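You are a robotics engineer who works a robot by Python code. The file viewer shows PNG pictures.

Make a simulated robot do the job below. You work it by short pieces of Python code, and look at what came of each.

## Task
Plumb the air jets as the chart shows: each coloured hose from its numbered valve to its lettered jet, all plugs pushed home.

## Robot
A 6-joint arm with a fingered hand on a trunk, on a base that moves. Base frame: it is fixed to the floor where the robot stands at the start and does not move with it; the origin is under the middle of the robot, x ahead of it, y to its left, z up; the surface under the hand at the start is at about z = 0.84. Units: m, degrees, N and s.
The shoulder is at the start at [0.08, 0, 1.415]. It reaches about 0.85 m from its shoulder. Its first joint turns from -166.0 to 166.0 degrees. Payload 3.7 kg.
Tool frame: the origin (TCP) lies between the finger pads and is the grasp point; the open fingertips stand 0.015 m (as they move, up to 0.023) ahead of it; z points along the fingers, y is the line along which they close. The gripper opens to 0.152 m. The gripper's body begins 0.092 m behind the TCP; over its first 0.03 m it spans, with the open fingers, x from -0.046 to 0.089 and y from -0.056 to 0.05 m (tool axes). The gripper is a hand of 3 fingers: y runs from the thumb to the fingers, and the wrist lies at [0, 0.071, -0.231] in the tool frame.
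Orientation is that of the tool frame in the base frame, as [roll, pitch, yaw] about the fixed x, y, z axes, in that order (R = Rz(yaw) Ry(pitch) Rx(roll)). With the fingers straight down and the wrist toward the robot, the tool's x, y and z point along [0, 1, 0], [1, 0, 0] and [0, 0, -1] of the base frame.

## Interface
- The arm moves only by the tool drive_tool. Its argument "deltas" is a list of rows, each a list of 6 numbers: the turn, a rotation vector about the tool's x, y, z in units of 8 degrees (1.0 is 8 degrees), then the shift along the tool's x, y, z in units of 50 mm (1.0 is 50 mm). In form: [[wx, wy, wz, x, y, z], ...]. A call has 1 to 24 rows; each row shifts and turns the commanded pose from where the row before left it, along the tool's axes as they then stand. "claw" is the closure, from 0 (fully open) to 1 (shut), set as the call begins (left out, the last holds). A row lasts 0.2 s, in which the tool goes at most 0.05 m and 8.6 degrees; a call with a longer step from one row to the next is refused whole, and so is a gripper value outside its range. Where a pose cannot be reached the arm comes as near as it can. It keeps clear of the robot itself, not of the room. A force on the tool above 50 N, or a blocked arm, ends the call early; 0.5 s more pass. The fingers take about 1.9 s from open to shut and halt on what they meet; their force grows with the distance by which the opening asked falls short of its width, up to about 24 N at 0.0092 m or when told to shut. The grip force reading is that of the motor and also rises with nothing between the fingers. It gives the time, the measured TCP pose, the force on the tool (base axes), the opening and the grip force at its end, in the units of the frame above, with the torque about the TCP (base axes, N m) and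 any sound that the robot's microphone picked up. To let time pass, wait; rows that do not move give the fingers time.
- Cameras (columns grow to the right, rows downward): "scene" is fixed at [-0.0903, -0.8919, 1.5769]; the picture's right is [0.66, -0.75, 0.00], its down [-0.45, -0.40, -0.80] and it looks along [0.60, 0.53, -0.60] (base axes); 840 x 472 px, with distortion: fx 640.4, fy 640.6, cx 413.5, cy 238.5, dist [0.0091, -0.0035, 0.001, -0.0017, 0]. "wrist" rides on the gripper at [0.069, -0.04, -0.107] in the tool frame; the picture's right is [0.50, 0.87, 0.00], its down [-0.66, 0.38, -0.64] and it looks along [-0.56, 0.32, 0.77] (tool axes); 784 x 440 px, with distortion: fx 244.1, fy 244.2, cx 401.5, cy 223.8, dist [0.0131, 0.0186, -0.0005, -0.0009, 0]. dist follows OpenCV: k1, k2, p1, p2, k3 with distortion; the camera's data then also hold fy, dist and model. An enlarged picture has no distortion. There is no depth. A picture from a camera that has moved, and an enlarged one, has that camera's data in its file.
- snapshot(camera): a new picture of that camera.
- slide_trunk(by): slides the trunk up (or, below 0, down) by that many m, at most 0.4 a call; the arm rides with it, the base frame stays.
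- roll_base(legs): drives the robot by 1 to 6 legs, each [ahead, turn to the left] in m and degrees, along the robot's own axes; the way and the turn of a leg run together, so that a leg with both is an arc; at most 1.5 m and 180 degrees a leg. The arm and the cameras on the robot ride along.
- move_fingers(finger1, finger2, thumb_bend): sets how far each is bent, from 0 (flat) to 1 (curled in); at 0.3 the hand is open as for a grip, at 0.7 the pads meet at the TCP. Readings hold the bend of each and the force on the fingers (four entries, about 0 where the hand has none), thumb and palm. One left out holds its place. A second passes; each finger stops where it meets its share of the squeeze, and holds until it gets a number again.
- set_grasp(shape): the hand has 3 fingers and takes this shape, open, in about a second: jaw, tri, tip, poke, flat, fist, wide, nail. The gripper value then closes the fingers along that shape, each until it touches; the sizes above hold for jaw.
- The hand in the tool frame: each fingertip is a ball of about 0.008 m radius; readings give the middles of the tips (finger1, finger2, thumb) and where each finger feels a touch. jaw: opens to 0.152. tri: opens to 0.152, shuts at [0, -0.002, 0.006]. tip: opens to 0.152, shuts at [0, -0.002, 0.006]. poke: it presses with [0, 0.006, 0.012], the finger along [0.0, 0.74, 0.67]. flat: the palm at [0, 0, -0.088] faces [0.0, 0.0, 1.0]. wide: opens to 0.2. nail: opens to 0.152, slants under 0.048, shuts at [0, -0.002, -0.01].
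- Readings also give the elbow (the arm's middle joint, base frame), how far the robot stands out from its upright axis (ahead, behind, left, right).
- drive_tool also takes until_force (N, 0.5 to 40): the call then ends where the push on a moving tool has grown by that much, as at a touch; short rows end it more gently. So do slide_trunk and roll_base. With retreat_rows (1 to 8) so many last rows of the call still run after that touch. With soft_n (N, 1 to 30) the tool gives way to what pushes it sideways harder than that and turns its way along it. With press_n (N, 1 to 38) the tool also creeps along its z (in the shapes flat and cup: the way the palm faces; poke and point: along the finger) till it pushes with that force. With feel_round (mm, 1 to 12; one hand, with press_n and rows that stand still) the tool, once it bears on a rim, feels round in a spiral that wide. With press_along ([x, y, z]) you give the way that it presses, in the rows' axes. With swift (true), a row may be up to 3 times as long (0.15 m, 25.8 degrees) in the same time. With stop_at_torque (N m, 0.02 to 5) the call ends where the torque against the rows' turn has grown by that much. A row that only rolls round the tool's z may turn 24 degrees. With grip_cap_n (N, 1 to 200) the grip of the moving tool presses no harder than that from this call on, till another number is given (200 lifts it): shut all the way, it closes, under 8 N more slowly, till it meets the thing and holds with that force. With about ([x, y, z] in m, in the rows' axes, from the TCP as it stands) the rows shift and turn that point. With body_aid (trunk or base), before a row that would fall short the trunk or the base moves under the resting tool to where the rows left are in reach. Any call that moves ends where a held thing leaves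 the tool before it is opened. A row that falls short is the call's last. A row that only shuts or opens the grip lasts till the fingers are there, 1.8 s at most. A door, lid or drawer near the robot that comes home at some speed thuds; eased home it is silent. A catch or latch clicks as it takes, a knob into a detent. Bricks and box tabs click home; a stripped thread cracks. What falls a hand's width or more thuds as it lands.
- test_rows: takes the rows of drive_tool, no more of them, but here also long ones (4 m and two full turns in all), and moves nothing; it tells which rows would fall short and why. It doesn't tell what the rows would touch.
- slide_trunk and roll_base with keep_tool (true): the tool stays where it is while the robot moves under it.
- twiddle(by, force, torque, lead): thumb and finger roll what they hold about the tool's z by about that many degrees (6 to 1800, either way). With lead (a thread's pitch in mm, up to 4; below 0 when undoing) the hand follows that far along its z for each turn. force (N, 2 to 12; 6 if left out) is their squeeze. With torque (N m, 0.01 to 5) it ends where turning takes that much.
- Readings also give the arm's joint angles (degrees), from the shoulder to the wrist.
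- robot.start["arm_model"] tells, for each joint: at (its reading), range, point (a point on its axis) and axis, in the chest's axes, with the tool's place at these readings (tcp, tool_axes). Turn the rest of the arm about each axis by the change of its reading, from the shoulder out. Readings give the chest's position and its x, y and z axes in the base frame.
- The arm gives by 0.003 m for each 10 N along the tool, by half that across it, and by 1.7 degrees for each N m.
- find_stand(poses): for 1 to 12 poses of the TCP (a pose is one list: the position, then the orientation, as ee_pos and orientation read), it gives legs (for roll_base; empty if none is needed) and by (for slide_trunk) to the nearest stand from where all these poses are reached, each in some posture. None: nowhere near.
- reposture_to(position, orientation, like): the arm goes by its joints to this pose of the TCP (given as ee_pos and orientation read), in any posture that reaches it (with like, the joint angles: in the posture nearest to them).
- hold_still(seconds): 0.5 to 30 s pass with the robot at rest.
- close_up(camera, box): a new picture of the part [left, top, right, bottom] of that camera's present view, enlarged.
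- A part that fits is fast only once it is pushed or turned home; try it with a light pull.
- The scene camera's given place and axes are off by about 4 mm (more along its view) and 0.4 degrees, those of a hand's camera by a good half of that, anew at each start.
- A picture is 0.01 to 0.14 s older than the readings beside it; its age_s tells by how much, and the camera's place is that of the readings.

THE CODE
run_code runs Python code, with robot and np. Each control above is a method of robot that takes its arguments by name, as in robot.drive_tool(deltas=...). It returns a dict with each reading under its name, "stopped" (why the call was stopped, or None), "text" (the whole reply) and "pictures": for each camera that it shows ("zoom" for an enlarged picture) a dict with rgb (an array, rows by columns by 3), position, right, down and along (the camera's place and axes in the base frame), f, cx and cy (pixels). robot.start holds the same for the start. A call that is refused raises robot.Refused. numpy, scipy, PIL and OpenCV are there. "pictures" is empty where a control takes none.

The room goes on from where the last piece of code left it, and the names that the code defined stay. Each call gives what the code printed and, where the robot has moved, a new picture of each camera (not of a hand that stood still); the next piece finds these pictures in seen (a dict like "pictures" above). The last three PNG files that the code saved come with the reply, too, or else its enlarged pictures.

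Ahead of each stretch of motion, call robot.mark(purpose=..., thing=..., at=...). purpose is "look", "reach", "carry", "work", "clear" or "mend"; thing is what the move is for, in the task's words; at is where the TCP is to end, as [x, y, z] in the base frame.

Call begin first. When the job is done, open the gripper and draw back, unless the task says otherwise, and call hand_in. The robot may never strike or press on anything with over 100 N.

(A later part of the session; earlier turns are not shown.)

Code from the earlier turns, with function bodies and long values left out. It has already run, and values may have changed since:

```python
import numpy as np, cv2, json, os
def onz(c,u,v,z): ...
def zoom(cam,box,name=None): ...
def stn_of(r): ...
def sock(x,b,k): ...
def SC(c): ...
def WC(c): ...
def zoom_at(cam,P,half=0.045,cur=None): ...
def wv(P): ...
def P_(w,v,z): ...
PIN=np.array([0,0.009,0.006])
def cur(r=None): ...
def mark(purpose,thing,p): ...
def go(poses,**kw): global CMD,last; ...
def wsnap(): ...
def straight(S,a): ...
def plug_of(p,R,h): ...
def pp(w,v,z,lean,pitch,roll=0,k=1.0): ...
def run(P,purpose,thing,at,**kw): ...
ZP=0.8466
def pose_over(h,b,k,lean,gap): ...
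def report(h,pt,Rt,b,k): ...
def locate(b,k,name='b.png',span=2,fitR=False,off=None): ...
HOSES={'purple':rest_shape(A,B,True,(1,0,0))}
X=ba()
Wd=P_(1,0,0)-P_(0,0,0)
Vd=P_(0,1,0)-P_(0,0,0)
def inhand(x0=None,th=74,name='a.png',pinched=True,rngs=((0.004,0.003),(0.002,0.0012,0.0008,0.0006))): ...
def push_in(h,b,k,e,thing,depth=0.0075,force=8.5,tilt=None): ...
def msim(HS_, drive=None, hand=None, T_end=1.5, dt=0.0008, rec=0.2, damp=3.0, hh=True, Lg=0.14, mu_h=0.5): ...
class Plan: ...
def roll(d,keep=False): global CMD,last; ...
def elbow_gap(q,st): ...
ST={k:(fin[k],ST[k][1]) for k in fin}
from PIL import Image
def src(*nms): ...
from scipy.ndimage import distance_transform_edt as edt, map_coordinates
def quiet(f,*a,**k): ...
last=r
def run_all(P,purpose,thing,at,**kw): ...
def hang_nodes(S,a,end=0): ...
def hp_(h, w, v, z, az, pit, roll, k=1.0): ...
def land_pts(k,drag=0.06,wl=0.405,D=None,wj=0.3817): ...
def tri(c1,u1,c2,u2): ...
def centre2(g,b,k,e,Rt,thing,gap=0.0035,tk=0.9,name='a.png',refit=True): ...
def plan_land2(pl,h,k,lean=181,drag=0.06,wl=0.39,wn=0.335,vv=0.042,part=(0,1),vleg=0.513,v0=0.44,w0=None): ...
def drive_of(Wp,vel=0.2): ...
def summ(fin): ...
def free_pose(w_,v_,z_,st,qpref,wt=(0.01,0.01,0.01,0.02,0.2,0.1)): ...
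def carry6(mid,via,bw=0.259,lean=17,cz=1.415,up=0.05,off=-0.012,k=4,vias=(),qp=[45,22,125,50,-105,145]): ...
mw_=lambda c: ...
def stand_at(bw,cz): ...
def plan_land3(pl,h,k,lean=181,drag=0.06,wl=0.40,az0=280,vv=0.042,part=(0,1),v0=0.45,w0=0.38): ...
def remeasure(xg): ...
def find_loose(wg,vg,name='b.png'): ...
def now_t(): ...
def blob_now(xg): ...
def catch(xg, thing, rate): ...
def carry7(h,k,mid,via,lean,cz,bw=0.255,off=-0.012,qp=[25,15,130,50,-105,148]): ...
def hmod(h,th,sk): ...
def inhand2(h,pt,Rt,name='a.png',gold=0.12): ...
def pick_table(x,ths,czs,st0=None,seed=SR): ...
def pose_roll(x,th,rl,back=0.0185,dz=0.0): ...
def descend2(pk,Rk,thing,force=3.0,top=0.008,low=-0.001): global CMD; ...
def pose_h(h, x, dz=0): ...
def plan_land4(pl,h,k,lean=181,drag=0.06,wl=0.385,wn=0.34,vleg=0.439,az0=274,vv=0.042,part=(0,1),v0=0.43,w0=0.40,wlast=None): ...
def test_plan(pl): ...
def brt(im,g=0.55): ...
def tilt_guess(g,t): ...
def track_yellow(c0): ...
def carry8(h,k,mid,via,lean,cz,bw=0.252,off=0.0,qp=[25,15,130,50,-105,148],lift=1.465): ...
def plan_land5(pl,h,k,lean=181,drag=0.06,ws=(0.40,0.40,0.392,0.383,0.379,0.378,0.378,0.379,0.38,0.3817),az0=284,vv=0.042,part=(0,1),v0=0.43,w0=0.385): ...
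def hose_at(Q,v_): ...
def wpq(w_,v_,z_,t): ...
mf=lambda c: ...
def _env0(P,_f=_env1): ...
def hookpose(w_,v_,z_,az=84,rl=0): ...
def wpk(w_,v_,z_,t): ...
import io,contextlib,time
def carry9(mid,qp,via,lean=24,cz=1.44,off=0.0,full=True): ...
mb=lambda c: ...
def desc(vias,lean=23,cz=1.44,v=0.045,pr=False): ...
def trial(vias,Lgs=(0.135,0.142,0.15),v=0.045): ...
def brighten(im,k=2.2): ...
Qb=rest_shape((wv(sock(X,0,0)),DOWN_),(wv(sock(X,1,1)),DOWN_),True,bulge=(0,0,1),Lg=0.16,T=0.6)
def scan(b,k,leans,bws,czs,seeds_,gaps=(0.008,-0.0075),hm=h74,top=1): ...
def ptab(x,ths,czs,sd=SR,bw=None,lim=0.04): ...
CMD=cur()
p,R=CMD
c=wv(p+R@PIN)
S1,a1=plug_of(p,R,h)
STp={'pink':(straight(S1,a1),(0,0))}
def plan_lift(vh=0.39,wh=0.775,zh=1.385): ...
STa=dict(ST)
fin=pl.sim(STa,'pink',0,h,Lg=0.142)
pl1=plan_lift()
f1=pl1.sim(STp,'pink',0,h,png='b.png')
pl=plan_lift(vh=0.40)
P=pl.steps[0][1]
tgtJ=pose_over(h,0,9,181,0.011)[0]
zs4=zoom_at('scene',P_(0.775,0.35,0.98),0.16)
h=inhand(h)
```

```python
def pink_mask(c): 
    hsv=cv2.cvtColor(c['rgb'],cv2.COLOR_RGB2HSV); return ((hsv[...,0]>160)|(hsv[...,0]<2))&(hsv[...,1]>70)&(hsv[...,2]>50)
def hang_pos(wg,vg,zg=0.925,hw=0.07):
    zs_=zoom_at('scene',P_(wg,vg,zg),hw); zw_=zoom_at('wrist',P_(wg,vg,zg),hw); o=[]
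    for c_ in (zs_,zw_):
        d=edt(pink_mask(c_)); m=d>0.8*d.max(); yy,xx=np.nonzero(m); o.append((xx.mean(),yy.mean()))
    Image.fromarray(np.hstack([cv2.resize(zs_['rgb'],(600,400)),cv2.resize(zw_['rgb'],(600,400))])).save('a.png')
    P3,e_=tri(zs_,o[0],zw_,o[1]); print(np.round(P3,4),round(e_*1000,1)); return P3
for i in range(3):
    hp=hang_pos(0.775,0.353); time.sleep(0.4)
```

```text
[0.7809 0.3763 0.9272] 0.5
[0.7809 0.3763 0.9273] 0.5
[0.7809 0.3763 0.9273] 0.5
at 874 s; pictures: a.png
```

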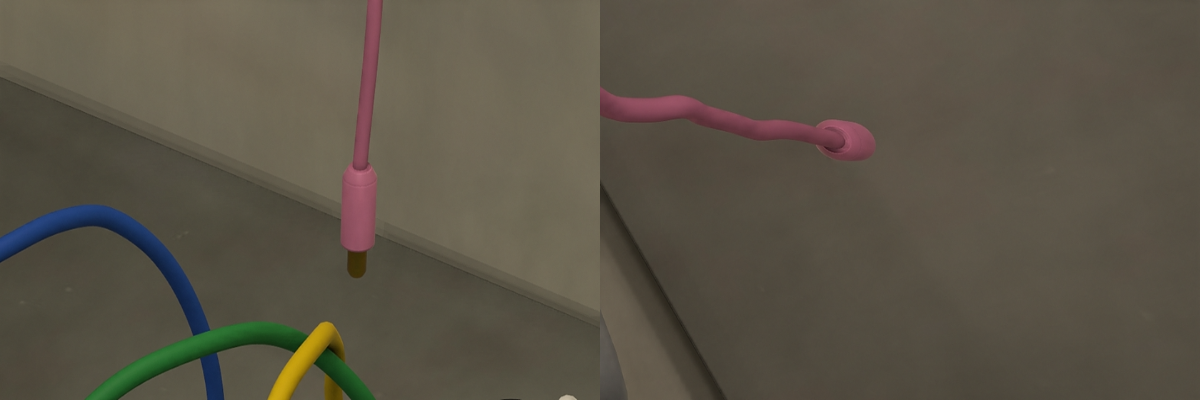

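```python
stn=stn_of(last); w0=wv(np.array([stn[0],stn[1],0]))[0]
mark('carry','pink hose to jet J',tgtJ)
r=roll(-0.17-w0); stn=stn_of(last)
time.sleep(3.0)
p,R=cur(); c=wv(p+R@PIN); print(c)
hp=hang_pos(c[0]+0.005,c[1]-0.024)
```

```text
stopped: None | time_s 876.5 | ee_pos [0.3912, -0.3577, 1.3959] | force [-0.3, 0.1, -0.6] | finger forces [10.6, 11.7, 0.0, 0.1, 0.0, 0.0] | robot x, y, heading [-0.1231, -0.4171, 4.2] | chest position [-0.1217, -0.4163, 1.4404]
   extra: {'touch': [[0.0081, 0.0073, 0.0071], [-0.0035, 0.0068, 0.0077], None]}
  base w,v [-0.1638  0.4016] heading 4.3
[0.3526 0.3996 1.3857]
[0.3529 0.3656 0.928 ] 1.7
at 878 s; pictures: scene, wrist, a.png
```

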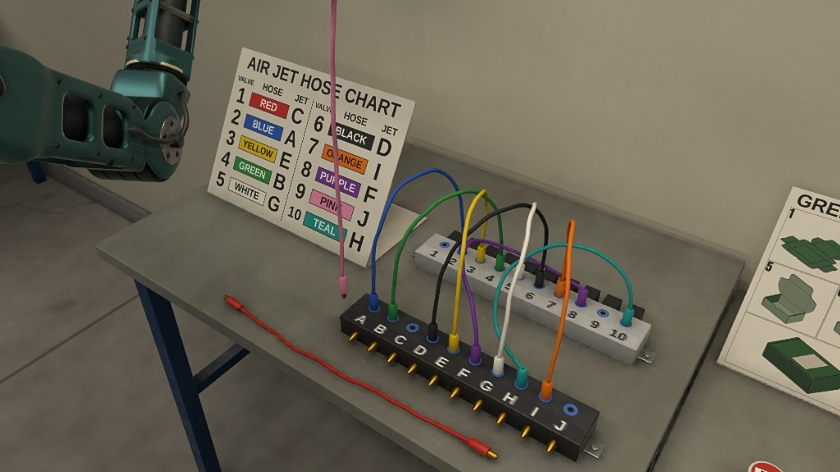

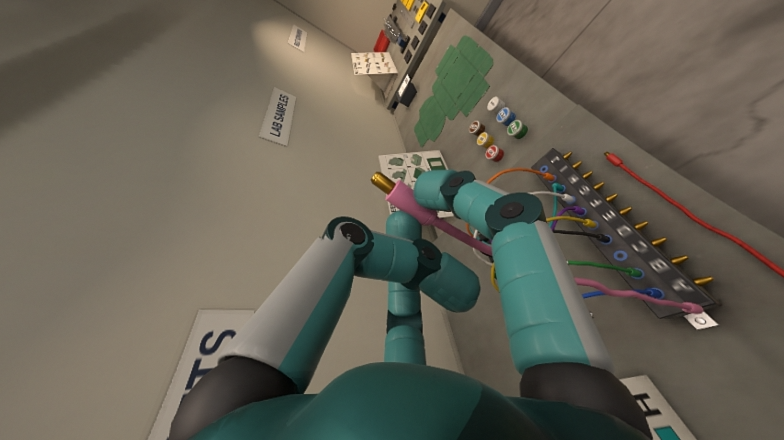

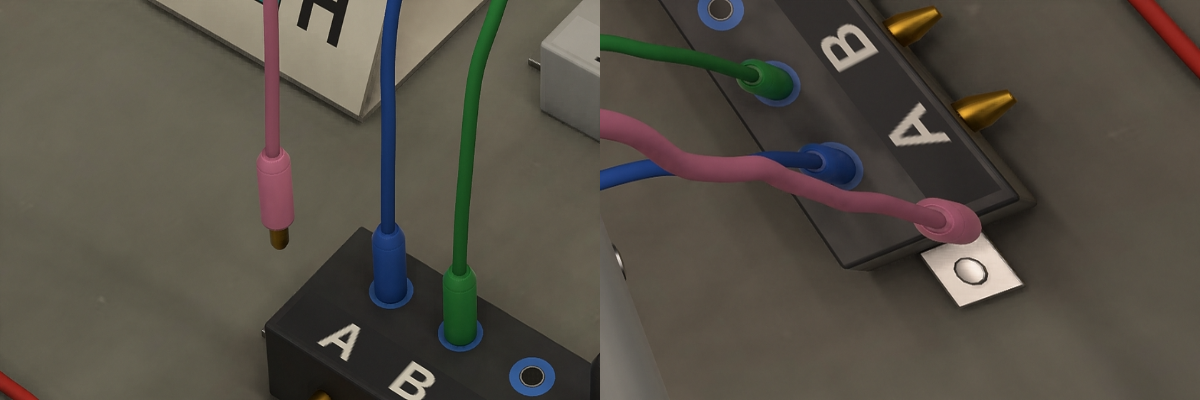

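```python
zs5=SC(zoom('scene',(200,270,520,472)))
hsv=cv2.cvtColor(zs5['rgb'],cv2.COLOR_RGB2HSV); m=((hsv[...,0]<6)|(hsv[...,0]>175))&(hsv[...,1]>150)&(hsv[...,2]>50)
yy,xx=np.nonzero(m); Pr=np.array([wv(onz(zs5,u,v,0.842)) for u,v in zip(xx[::5],yy[::5])])
RED=np.array([[np.median(Pr[np.abs(Pr[:,1]-v_)<0.004,0]),v_] for v_ in np.arange(0.21,0.64,0.02)]); print(np.round(RED,3).T)
cw=WC(wsnap()); print('nozzle A tip',wv(onz(cw,711,281,0.858)),'block corner',wv(onz(cw,716,303,0.8775)))
def quiet_plan(**kw):
    buf=io.StringIO()
    with contextlib.redirect_stdout(buf):
        pl=Plan([.68,.69,1]); plan_land2(pl,h,9,vleg=0.698,v0=0.40,**kw)
    return pl,buf.getvalue()
Sx,ax=plug_of(*cur(),h); STp={'pink':(hang_nodes(Sx,ax),(0,0))}
pl,tx=quiet_plan(wl=0.312,wn=0.325,w0=0.335,drag=0.05); print(tx[:420])
fin=pl.sim(STp,'pink',0,h); print(np.round(fin['pink'][::3],3),np.round(fin['pink'][-3:],3)); print(test_plan(pl))
```

```text
[[0.28  0.278 0.275 0.275 0.274 0.271 0.269 0.27  0.272 0.272 0.271 0.27  0.272 0.276 0.278 0.276 0.277 0.278 0.278 0.281 0.282 0.283]
 [0.21  0.23  0.25  0.27  0.29  0.31  0.33  0.35  0.37  0.39  0.41  0.43  0.45  0.47  0.49  0.51  0.53  0.55  0.57  0.59  0.61  0.63 ]]
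nozzle A tip [0.3214 0.3981 0.858 ] block corner [0.3354 0.3689 0.8775]
rows 15 ikerr 0.0000 margin 11 (13, [-45, 10, 136, -109, -84, -69]) max dq 8 end [-45, 8, 136, -109, -84, -64] {}
rows 21 ikerr 0.0000 margin 9 (5, [-16, -10, 138, -83, -76, -34]) max dq 12 end [50, 26, 52, 27, -61, -63] {'plugI': (0.0152, 'f1.tip', 20), 'h_orange': (0.0064, 'f1.1', 20)}
[[  0.312   0.372   1.345 270.    -18.   ]
 [  0.312   0.392   1.31  270.    -14.   ]
 [  0.312   0.451   1.285 270.    -10.   ]
 [
  touches: {} T 8.2 max moment 0.0602
[[0.381 0.735 0.889]
 [0.38  0.73  0.953]
 [0.371 0.677 0.986]
 [0.361 0.614 0.976]
 [0.351 0.557 0.947]
 [0.341 0.501 0.913]
 [0.332 0.445 0.882]
 [0.322 0.386 0.855]
 [0.314 0.324 0.846]] [[0.319 0.366 0.846]
 [0.316 0.344 0.846]
 [0.314 0.324 0.846]]
every row is in reach
fingertips at the last pose, as now bent (base frame): [[0.453, -0.681, 0.921], [0.451, -0.704, 0.919], [0.415, -0.699, 0.956]]
at 878 s; pictures: scene, wrist, a.png
```

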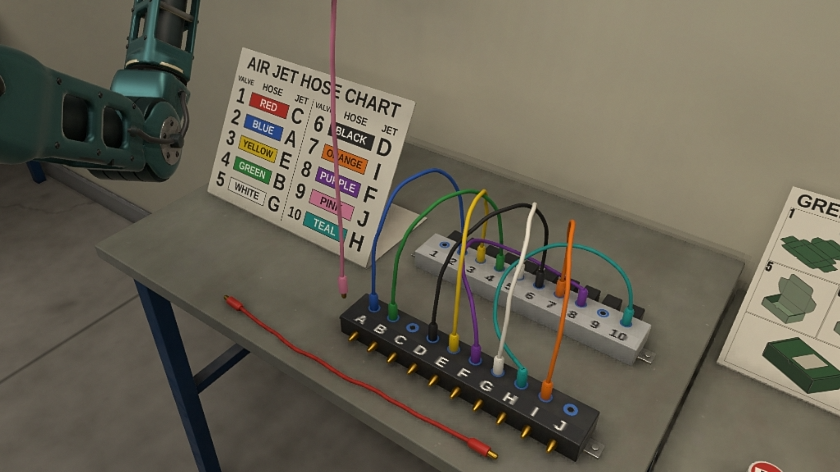

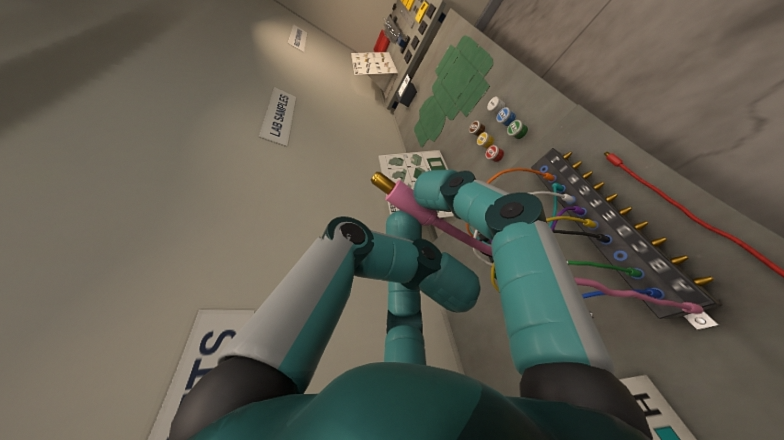

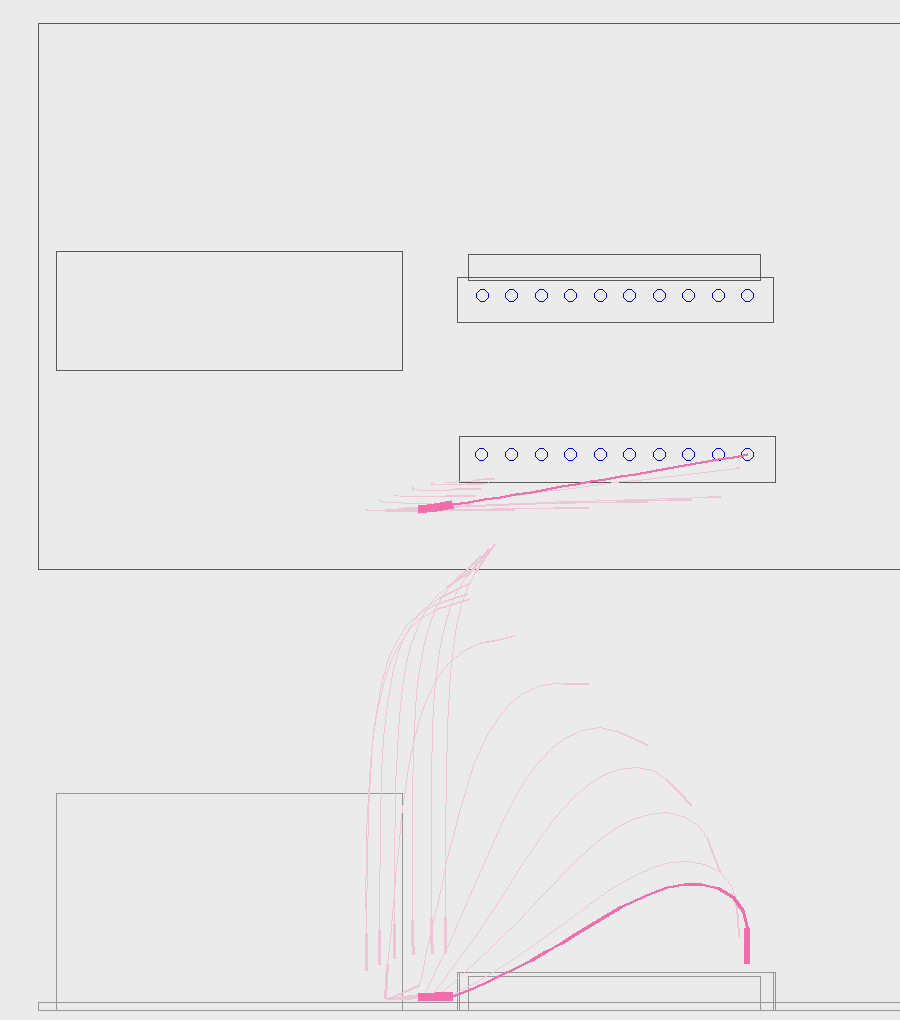

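```python
pl,tx=quiet_plan(wl=0.307,wn=0.322,w0=0.332,drag=0.05); print(tx[:300]); assert pl.ok
r=run(pl.steps[0][1],'carry','pink hose to jet J',tgtJ)
time.sleep(3.6)
p,R=cur(); print(plug_of(p,R,h))
hp=hang_pos(0.307,0.26,0.905,0.07)
```

```text
rows 15 ikerr 0.0000 margin 11 (14, [-46, 8, 136, -109, -85, -64]) max dq 8 end [-46, 8, 136, -109, -85, -64] {}
rows 21 ikerr 0.0000 margin 8 (5, [-17, -11, 139, -83, -76, -34]) max dq 13 end [50, 26, 52, 27, -61, -63] {'plugI': (0.0152, 'f1.tip', 20), 'h_orange': (0.0064, 'f1.1', 20)}
[[  0.307   
  err mm [-0.8 -0.5 -0.8] deg [-0.19 -0.09 -0.2 ]
stopped: None | time_s 881.8 | ee_pos [0.3327, -0.3267, 1.3431] | force [0.1, 0.0, -0.2] | wrist_torque [-0.03, -0.03, 0.0] | bend [0.66, 0.7, 1.0] | finger forces [10.9, 11.3, 0.1, 0.0, 0.1, 0.0] | joint angles [-45.5, 7.8, 0.0, 136.0, -109.3, -84.5, -64.0] | chest position [-0.1231, -0.4169, 1.4413]
   extra: {'touch': [[0.0073, 0.0078, 0.0072], [-0.0032, 0.0062, 0.0053], None], "joints allow a turn about the tool's z of": [60.0, -100.0]}
(array([0.3061, 0.3721, 1.3443]), array([-0.0038,  0.9511,  0.3089]))
Traceback (most recent call last):
  File "code455", line 5, in <module>
    hp=hang_pos(0.307,0.26,0.905,0.07)
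  File "code452", line 4, in hang_pos
    zs_=zoom_at('scene',P_(wg,vg,zg),hw); zw_=zoom_at('wrist',P_(wg,vg,zg),hw); o=[]
                                              ~~~~~~~^^^^^^^^^^^^^^^^^^^^^^^^^
  File "code10", line 10, in zoom_at
    z=zoom(cam,box); o=SC(z) if cam=='scene' else WC(z); o['raw']={a:b for a,b in z.items() if a!='rgb'}; return o
  File "code2", line 32, in zoom
    r=robot.close_up(camera=cam,box=[int(round(x)) for x in box]); c=r['pictures']['zoom']
Refused: 20827 is not a number from 0 to 440
at 885 s; pictures: scene, wrist, 1675_zoom.png
```

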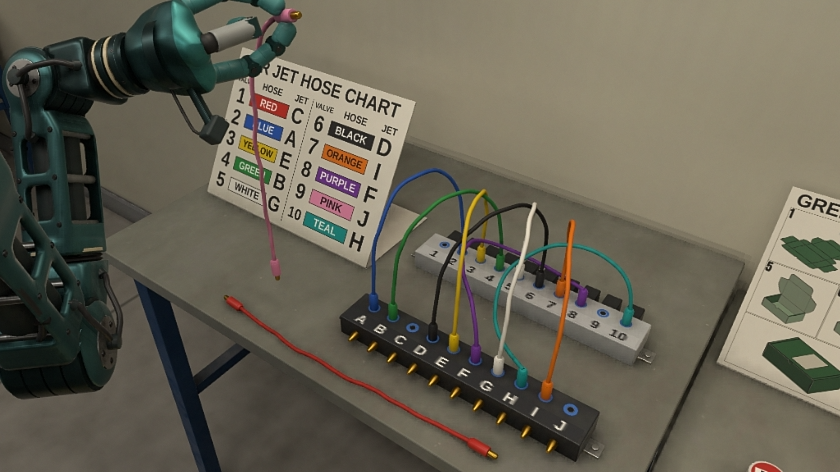

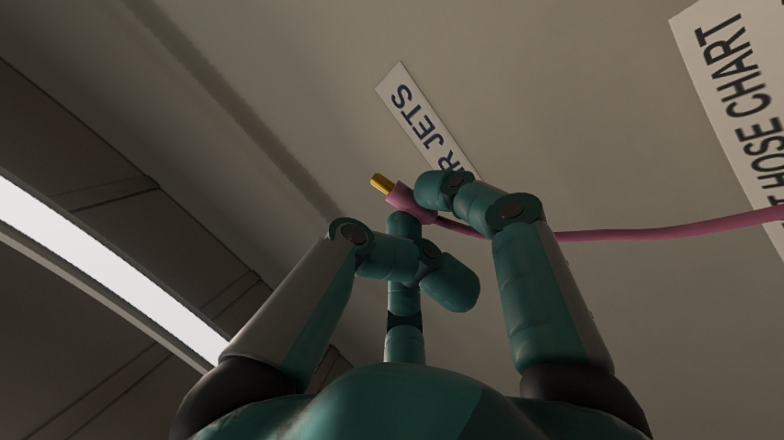

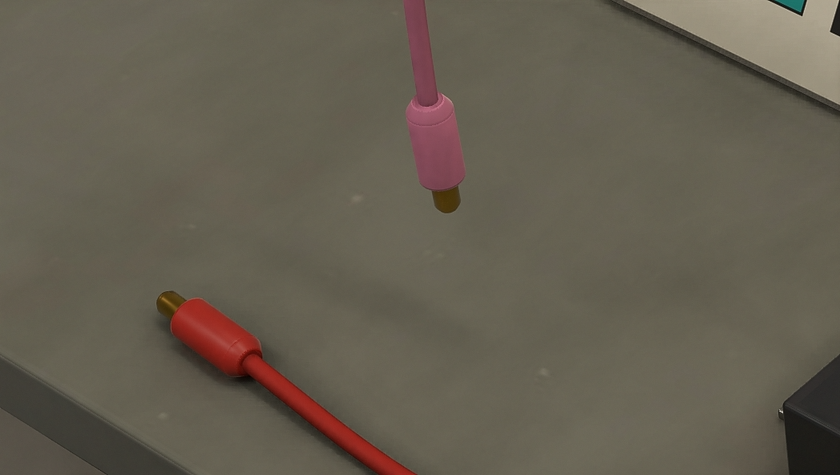

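```python
Sx,ax=plug_of(*cur(),h); fh,_=quiet(msim,{'pink':(hang_nodes(Sx,ax),(0,0))},('pink',0,[(0,Sx,ax),(1,Sx,ax)]),T_end=3)[0]; Qh=fh['pink']; print(np.round(Qh[-3:],4))
for i in range(2):
    zs_=zoom_at('scene',P_(0.307,0.26,0.905),0.07); d=edt(pink_mask(zs_)); m=d>0.85*d.max(); yy,xx=np.nonzero(m)
    print([np.round(wv(onz(zs_,xx.mean(),yy.mean(),z_)),4) for z_ in (Qh[-1,2]+0.027-0.004,Qh[-1,2]+0.027,Qh[-1,2]+0.027+0.004)]); time.sleep(0.5)
```

```text
[[0.3066 0.2584 0.9249]
 [0.3066 0.2584 0.9029]
 [0.3066 0.2584 0.8819]]
[array([0.341 , 0.2315, 0.9049]), array([0.3379, 0.2354, 0.9089]), array([0.3348, 0.2393, 0.9129])]
[array([0.341 , 0.2315, 0.9049]), array([0.3379, 0.2354, 0.9089]), array([0.3348, 0.2393, 0.9129])]
at 885 s; pictures: 1678_zoom.png, 1679_zoom.png
```

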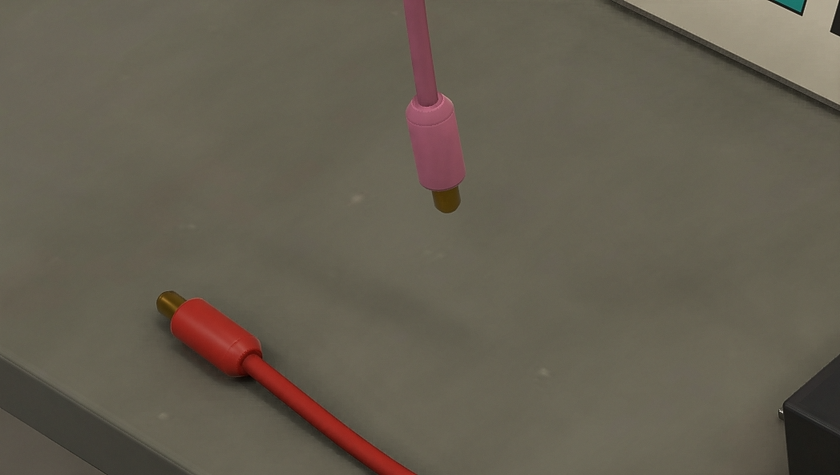

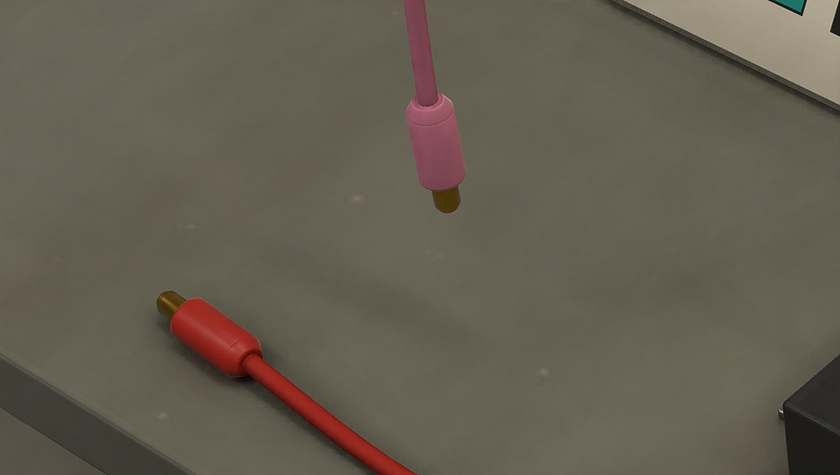

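```python
def plan_land6(pl,h,k,lean,drag,ws,az0,vv=0.042):
    ph,Rh=pose_over(h,0,k,lean,0.011); L_=[list(l) for l in land_pts(k,drag,0.4)]; rl=[90,95,95,95,95,93,91,90,90,270-lean]; fa=[1,1,0.9,0.7,0.5,0.25,0.08,0,0,0]
    L_[0][2]=1.335; L_[0][1]+=0.004
    for i,l in enumerate(L_): l[3]=270+(az0-270)*fa[i]; l[0]=ws[i]
    pl.arm([hp_(h,*L_[i],rl[i],k=(0.3 if i==0 else 0.4 if i==1 else 0.8 if i==2 else 1.0)) for i in range(len(L_))]+[(ph,Rh,0.5)],v=vv,w=8); return pl
pl=Plan([.68,.69,1]); plan_land6(pl,h,9,181,0.05,(0.303,0.303,0.306,0.308,0.31,0.312,0.316,0.322,0.33,0.362),285)
print(pl.ok,'elbow %.3f'%min(elbow_gap(f_[3],f_[4]) for f_ in pl.fr))
fin=pl.sim({'pink':(Qh,(0,0))},'pink',0,h); print(np.round(fin['pink'][-3:],3))
print(len(pl.steps[0][1]),test_plan(pl))
```

```text
rows 27 ikerr 0.0000 margin 0 (6, [-39, -4, 147, -93, -73, -59]) max dq 13 end [50, 26, 52, 27, -61, -63] {'plugI': (0.0152, 'f1.tip', 26), 'h_orange': (0.0064, 'f1.1', 26)}
False elbow 0.075
  touches: {} T 5.9 max moment 0.0610
[[0.29  0.373 0.846]
 [0.284 0.351 0.846]
 [0.279 0.331 0.846]]
27 every row is in reach
fingertips at the last pose, as now bent (base frame): [[0.453, -0.681, 0.921], [0.451, -0.705, 0.92], [0.415, -0.7, 0.956]]
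at 885 s; pictures: scene, wrist, a.png
```

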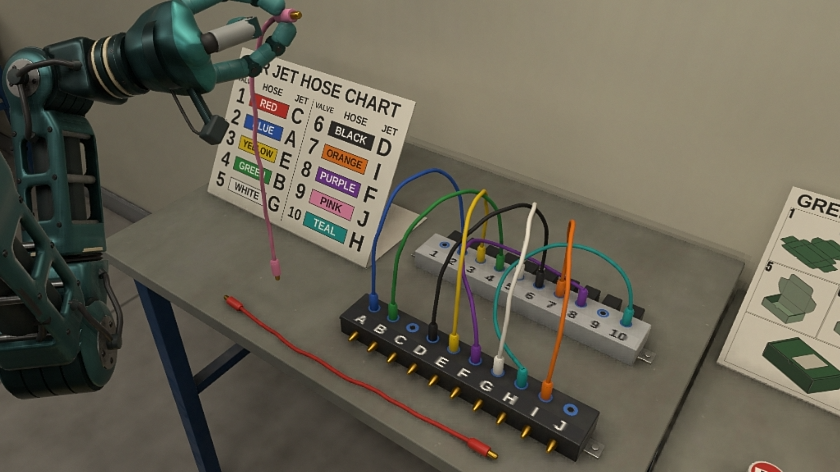

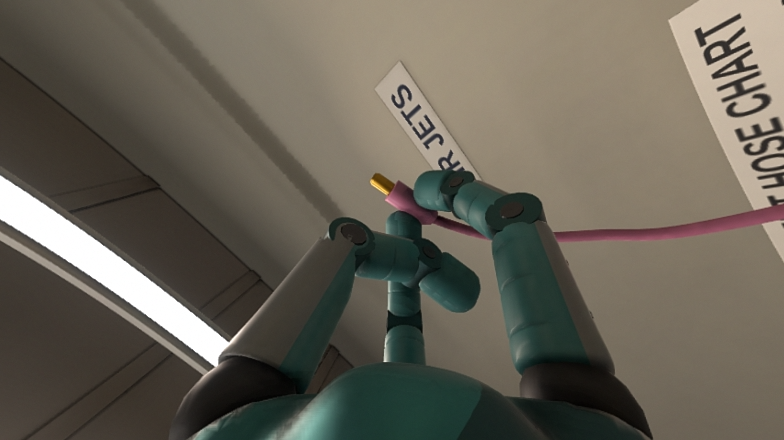

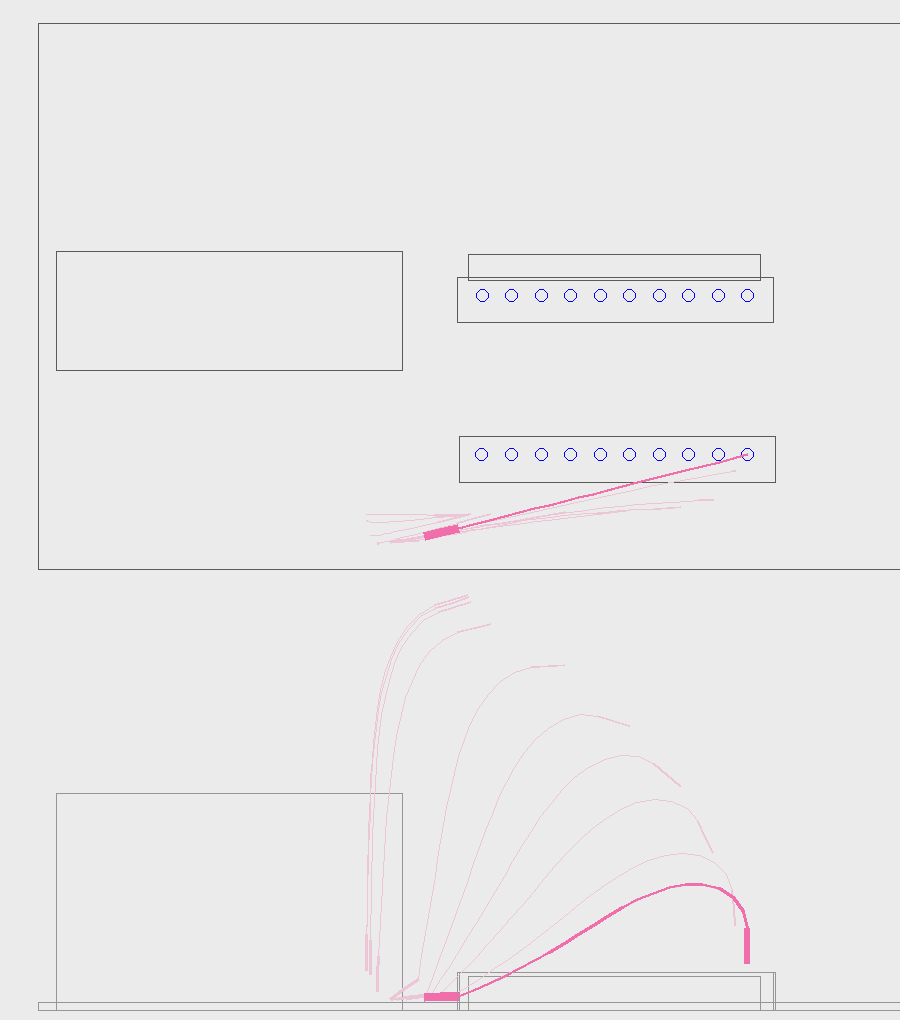

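```python
def plan_land6(pl,h,k,lean,drag,ws,az0,vv=0.042,r0=95):
    ph,Rh=pose_over(h,0,k,lean,0.011); L_=[list(l) for l in land_pts(k,drag,0.4)]; rl=[0.5*(90+r0),r0,r0,r0,0.5*(r0+95),93,91,90,90,270-lean]; fa=[1,1,0.8,0.55,0.35,0.2,0.08,0,0,0]
    L_[0][2]=1.335; L_[0][1]+=0.004
    for i,l in enumerate(L_): l[3]=270+(az0-270)*fa[i]; l[0]=ws[i]
    pl.arm([hp_(h,*L_[i],rl[i],k=(0.3 if i==0 else 0.4 if i==1 else 0.8 if i==2 else 1.0)) for i in range(len(L_))]+[(ph,Rh,0.5)],v=vv,w=8); return pl
for r0 in (75,85,95,105):
    pl=Plan([.68,.69,1]); plan_land6(pl,h,9,181,0.05,(0.303,0.303,0.306,0.308,0.31,0.312,0.316,0.322,0.33,0.362),285,r0=r0)
print(robot.start['arm_model'] if len(str(robot.start['arm_model']))<100 else [j['range'] for j in robot.start['arm_model']['joints']] if 'joints' in robot.start['arm_model'] else robot.start['arm_model'].keys()); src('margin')
```

```text
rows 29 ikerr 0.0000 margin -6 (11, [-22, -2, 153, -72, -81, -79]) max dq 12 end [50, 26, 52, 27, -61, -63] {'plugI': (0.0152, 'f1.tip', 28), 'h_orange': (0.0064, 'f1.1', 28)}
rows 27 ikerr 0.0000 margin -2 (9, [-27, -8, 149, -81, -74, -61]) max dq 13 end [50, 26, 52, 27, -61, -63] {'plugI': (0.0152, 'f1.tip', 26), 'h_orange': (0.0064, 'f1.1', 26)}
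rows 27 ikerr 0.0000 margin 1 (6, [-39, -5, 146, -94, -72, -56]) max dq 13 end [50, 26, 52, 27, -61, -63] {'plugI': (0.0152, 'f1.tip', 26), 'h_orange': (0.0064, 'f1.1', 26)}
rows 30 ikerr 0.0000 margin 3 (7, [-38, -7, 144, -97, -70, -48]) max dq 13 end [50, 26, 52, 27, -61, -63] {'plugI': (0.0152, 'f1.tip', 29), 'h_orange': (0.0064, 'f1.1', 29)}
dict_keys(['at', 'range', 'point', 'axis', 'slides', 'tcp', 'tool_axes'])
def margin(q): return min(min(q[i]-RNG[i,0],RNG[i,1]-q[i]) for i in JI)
at 885 s; pictures: none, as the robot has not moved
```

```python
P=pl.steps[0][1]; assert pl.ok
r=run_all(P,'carry','pink hose plug to jet J',P[-1][0])
try:
    xL=find_loose(0.31,0.335)
except Exception as ex: print('err',ex)
```

```text
err mm [-1.  -0.1  0.9] deg [ 0.01  0.02 -0.07]
stopped: None | time_s 891.8 | ee_pos [0.4454, -0.6957, 0.9152] | force [-0.5, -0.5, 0.2] | wrist_torque [-0.01, 0.04, 0.0] | bend [0.66, 0.7, 1.0] | finger forces [11.4, 12.6, 0.0, 0.0, 0.0, 0.0] | joint angles [50.2, 25.7, 0.0, 52.4, 27.0, -61.4, -62.6] | chest position [-0.1231, -0.417, 1.4413]
   extra: {'touch': [[0.0076, 0.0082, 0.0065], [-0.0048, 0.0073, 0.0076], None], "joints allow a turn about the tool's z of": [30.0, -70.0]}
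scene: [0.2953 0.3356 0.8466] yaw 87.6 [44] 0.140
at 892 s; pictures: scene, wrist, b.png
```

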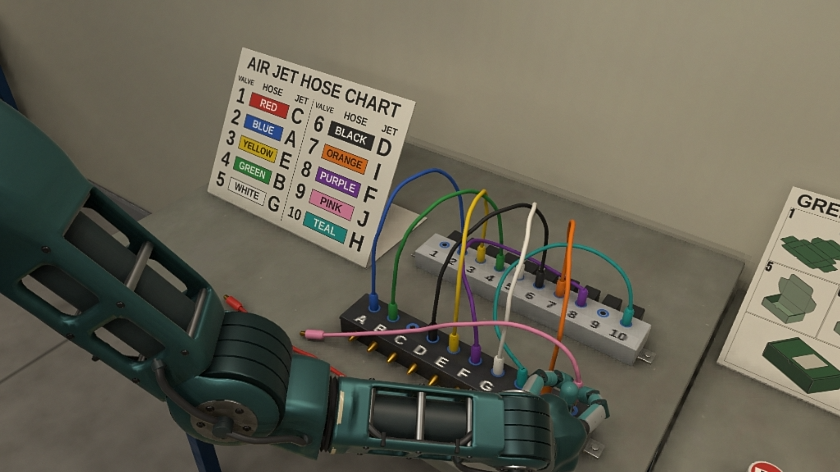

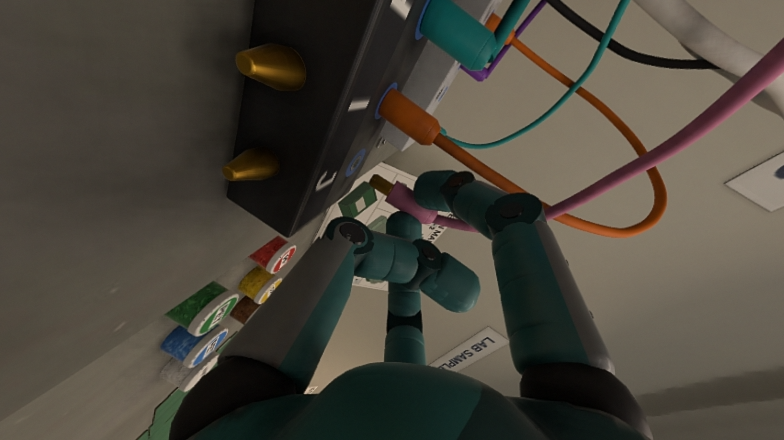

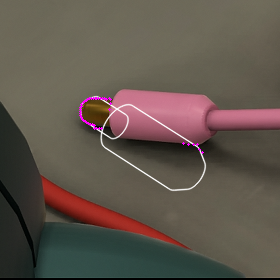

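```python
stn=stn_of(last)
g=inhand(h,name='c.png'); pt,Rt=locate(0,9)
g2=inhand2(g,pt,Rt,gold=0.3)
e=report(g,pt,Rt,0,9); e2=report(g2,pt,Rt,0,9)
```

```text
in hand: shoulder [ 0.0009 -0.0091  0.0132] theta 74.6 skew -2.8 pinch back 0.0193 x 0.0019 out 0.0021 [95] med 0.084 tipmid 0.0016
locate: n [40] med px 0.08 tool - reading mm (w,v,z) [ 0.3 -0.5  0.8] deg [-0.06  0.1   0.05] dR -0.00000
two views: shoulder [ 0.0006 -0.0091  0.0135] theta 75.0 skew -2.4 x 0.0014 [96, 31] med 0.101
pin tip - socket (w,v,z) mm [-1.2  2.1 12.4] tilt (w,v) deg [-4.4  3.2]
pin tip - socket (w,v,z) mm [-1.   2.3 12.3] tilt (w,v) deg [-4.9  2.7]
at 897 s; pictures: c.png, b.png, a.png
```

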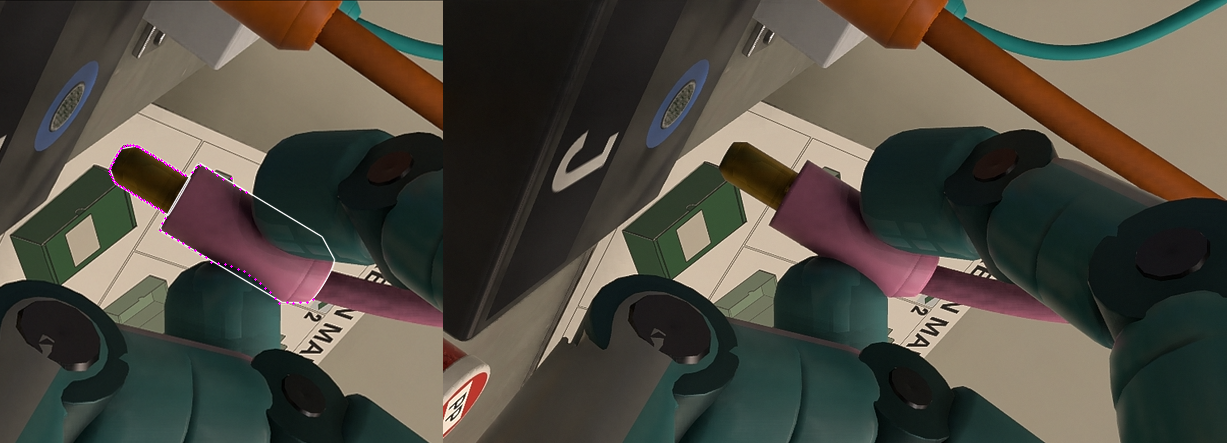

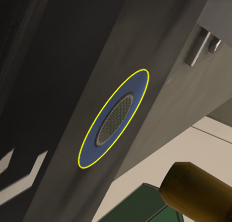

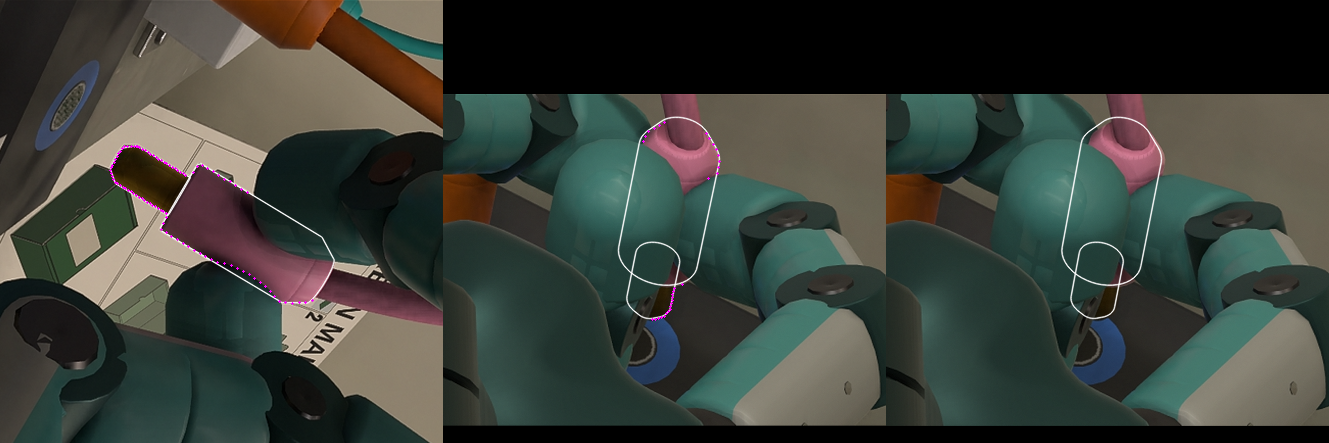

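```python
e,pt,Rt,g=centre2(g2,0,9,e2,Rt,'pink hose plug to jet J',gap=0.003,tk=0.8,refit=False)
g=inhand2(g,pt,Rt,gold=0.3); e=report(g,pt,Rt,0,9)
p0,R0=cur(); OFF=(pt-p0,Rt@R0.T)
if np.hypot(e[0],e[1])<0.0022:
    r=push_in(g,0,9,e,'pink hose plug into jet J',depth=0.0105,force=7.5)
    p0,R0=cur(); pt=p0+OFF[0]; Rt=OFF[1]@R0; e=report(g,pt,Rt,0,9)
    z=zoom_at('wrist',sock(X,0,9)+[0,0,0.008],0.03); z2=zoom_at('scene',P_(0.30,0.35,ZP),0.05)
    Image.fromarray(np.hstack([cv2.resize(brighten(z['rgb']),(700,400)),cv2.resize(z2['rgb'],(700,400))])).save('c.png')
```

```text
err mm [ 0.1 -2.4  1.6] deg [-0.08 -0.06 -0.13]
stopped: None | time_s 898.1 | ee_pos [0.4456, -0.6967, 0.906] | force [-0.3, -0.6, -1.0] | wrist_torque [-0.01, -0.02, -0.02] | bend [0.66, 0.7, 1.0] | finger forces [11.0, 13.2, 0.0, 0.1, 0.0, 0.0] | joint angles [51.7, 27.7, 0.0, 43.3, 34.7, -56.1, -69.8] | chest position [-0.1229, -0.4172, 1.4413]
   extra: {'touch': [[0.0081, 0.0078, 0.0068], [-0.0051, 0.0071, 0.0089], None], "joints allow a turn about the tool's z of": [20.0, -60.0]}
locate: n [30] med px 0.09 tool - reading mm (w,v,z) [ 0.6 -1.2  0.4] deg [0.07 0.11 0.05] dR 0.00000
pin tip - socket (w,v,z) mm [1.2 1.7 3.3] tilt (w,v) deg [-0.9  0.5]
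two views: shoulder [ 0.0006 -0.0091  0.0135] theta 72.6 skew -3.6 x 0.0018 [93, 17] med 0.098
pin tip - socket (w,v,z) mm [1.7 2.  3.3] tilt (w,v) deg [1.5 1.7]
at 898 s; pictures: scene, wrist, b.png, a.png
```

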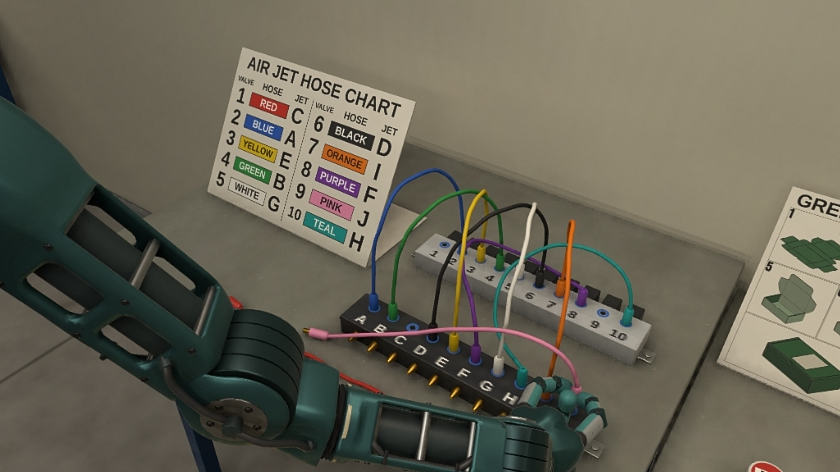

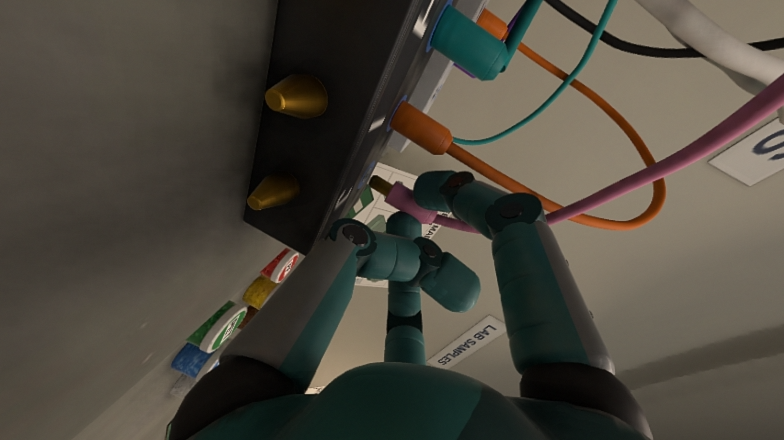

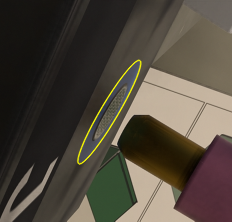

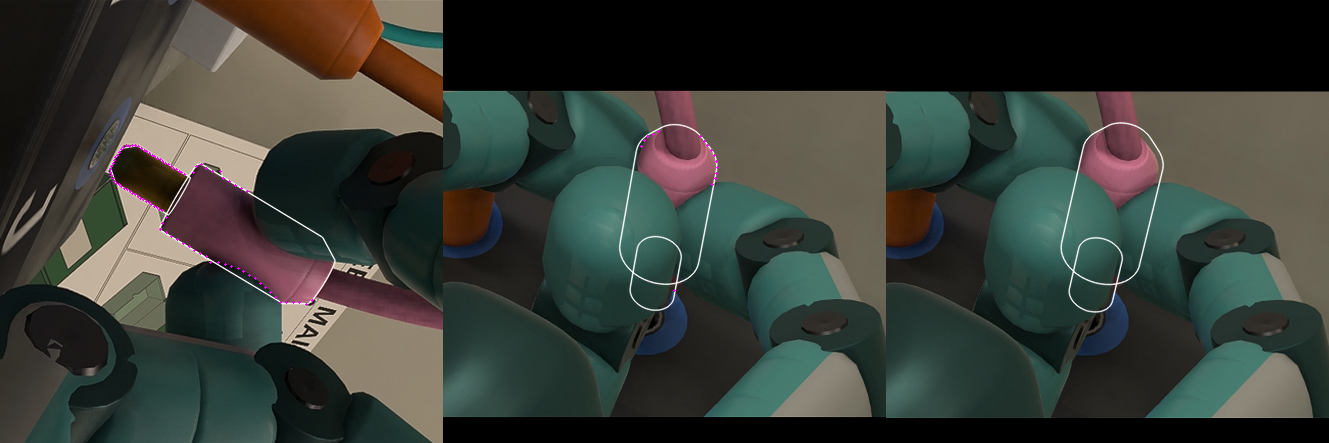

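```python
e=np.array([0.0014,0.0019,0.0033]); p,R=CMD; d=-(Wd*e[0]+Vd*e[1])
mark('carry','pink hose plug to jet J',p+d+[0,0,-0.013]); go([(p+d+[0,0,-0.001],R)])
pt,Rt=locate(0,9); e=report(g,pt,Rt,0,9); e[:2]-=np.array([0.0003,0.0001])
p0,R0=cur(); OFF=(pt-p0,Rt@R0.T)
if np.hypot(e[0],e[1])<0.0016:
    r=push_in(g,0,9,e,'pink hose plug into jet J',depth=0.0105,force=7.5)
    p0,R0=cur(); pt=p0+OFF[0]; Rt=OFF[1]@R0; e=report(g,pt,Rt,0,9)
    z=zoom_at('wrist',sock(X,0,9)+[0,0,0.008],0.03); z2=zoom_at('scene',P_(0.30,0.35,ZP),0.05)
    Image.fromarray(np.hstack([cv2.resize(brighten(z['rgb']),(700,400)),cv2.resize(z2['rgb'],(700,400))])).save('c.png')
```

```text
err mm [ 0.1 -1.5  0.1] deg [-0.1   0.13 -0.02]
stopped: None | time_s 899.0 | ee_pos [0.444, -0.6941, 0.9035] | force [0.3, 0.2, -0.2] | wrist_torque [-0.04, 0.02, 0.01] | bend [0.66, 0.7, 1.0] | finger forces [11.1, 13.0, 0.0, 0.0, 0.0, 0.0] | joint angles [51.7, 27.3, 0.0, 43.9, 34.6, -56.1, -69.7] | chest position [-0.123, -0.417, 1.4413]
   extra: {'touch': [[0.0077, 0.0076, 0.007], [-0.0053, 0.0066, 0.0086], None], "joints allow a turn about the tool's z of": [20.0, -60.0]}
locate: n [31] med px 0.23 tool - reading mm (w,v,z) [-0.9 -1.4  2. ] deg [ 0.01 -0.05 -0.05] dR -0.00001
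pin tip - socket (w,v,z) mm [-1.1 -0.9  2.4] tilt (w,v) deg [1.5 1.7]
at 899 s; pictures: scene, wrist, b.png
```

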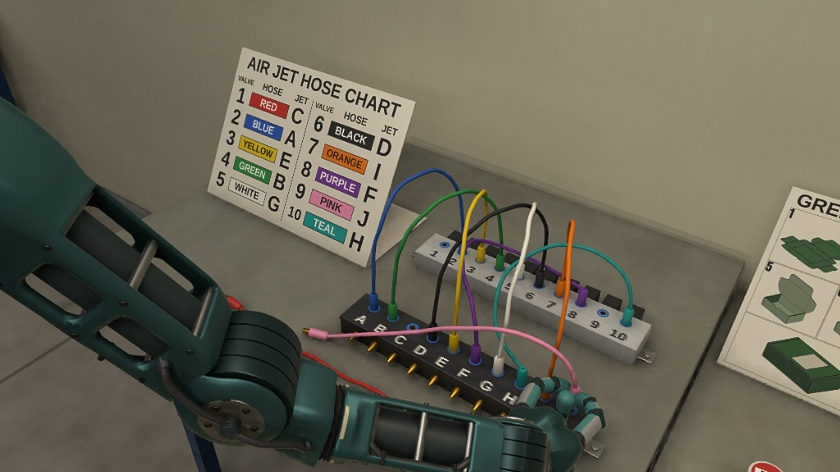

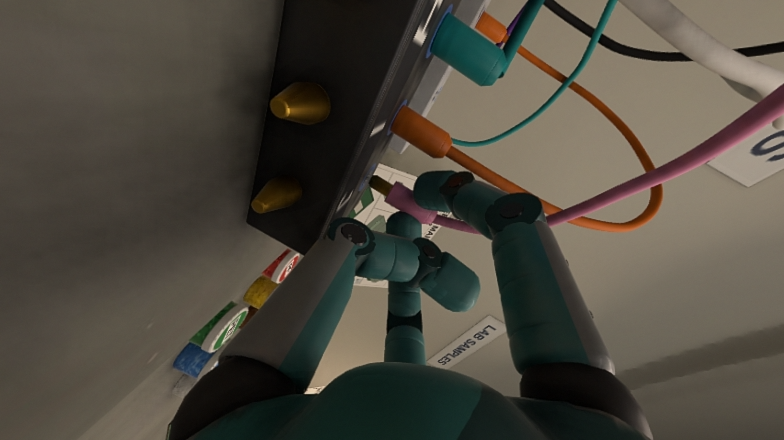

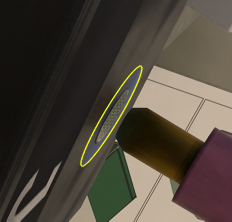

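```python
OFF=(P_(-0.0001,-0.0012,0.0016)-P_(0,0,0),OFF[1])
r=push_in(g,0,9,np.array([-0.0003,-0.0003,0.0024]),'pink hose plug into jet J',depth=0.0105,force=7.5)
p0,R0=cur(); pt=p0+OFF[0]; Rt=OFF[1]@R0; e=report(g,pt,Rt,0,9)
z=zoom_at('wrist',sock(X,0,9)+[0,0,0.008],0.03); z2=zoom_at('scene',P_(0.30,0.35,ZP),0.05)
Image.fromarray(np.hstack([cv2.resize(brighten(z['rgb']),(700,400)),cv2.resize(z2['rgb'],(700,400))])).save('c.png')
```

```text
err mm [-1.2 -2.6  3.6] deg [-0.15 -0.28 -0.14]
stopped: None | time_s 901.1 | ee_pos [0.4431, -0.6955, 0.8941] | force [-0.5, -0.2, 5.3] | wrist_torque [0.03, -0.02, -0.02] | bend [0.66, 0.7, 1.0] | finger forces [10.0, 11.0, 0.1, 0.1, 0.0, 0.0] | joint angles [51.6, 29.4, 0.0, 37.2, 36.7, -52.3, -73.1] | chest position [-0.1245, -0.4178, 1.4398]
   extra: {'touch': [[0.0078, 0.0081, 0.0066], [-0.005, 0.0072, 0.008], None], "joints allow a turn about the tool's z of": [10.0, -60.0]}
  went down mm 9.4 => depth about 7.0
pin tip - socket (w,v,z) mm [-1.1  0.6 -7.3] tilt (w,v) deg [1.9 1.8]
at 901 s; pictures: scene, wrist, c.png
```

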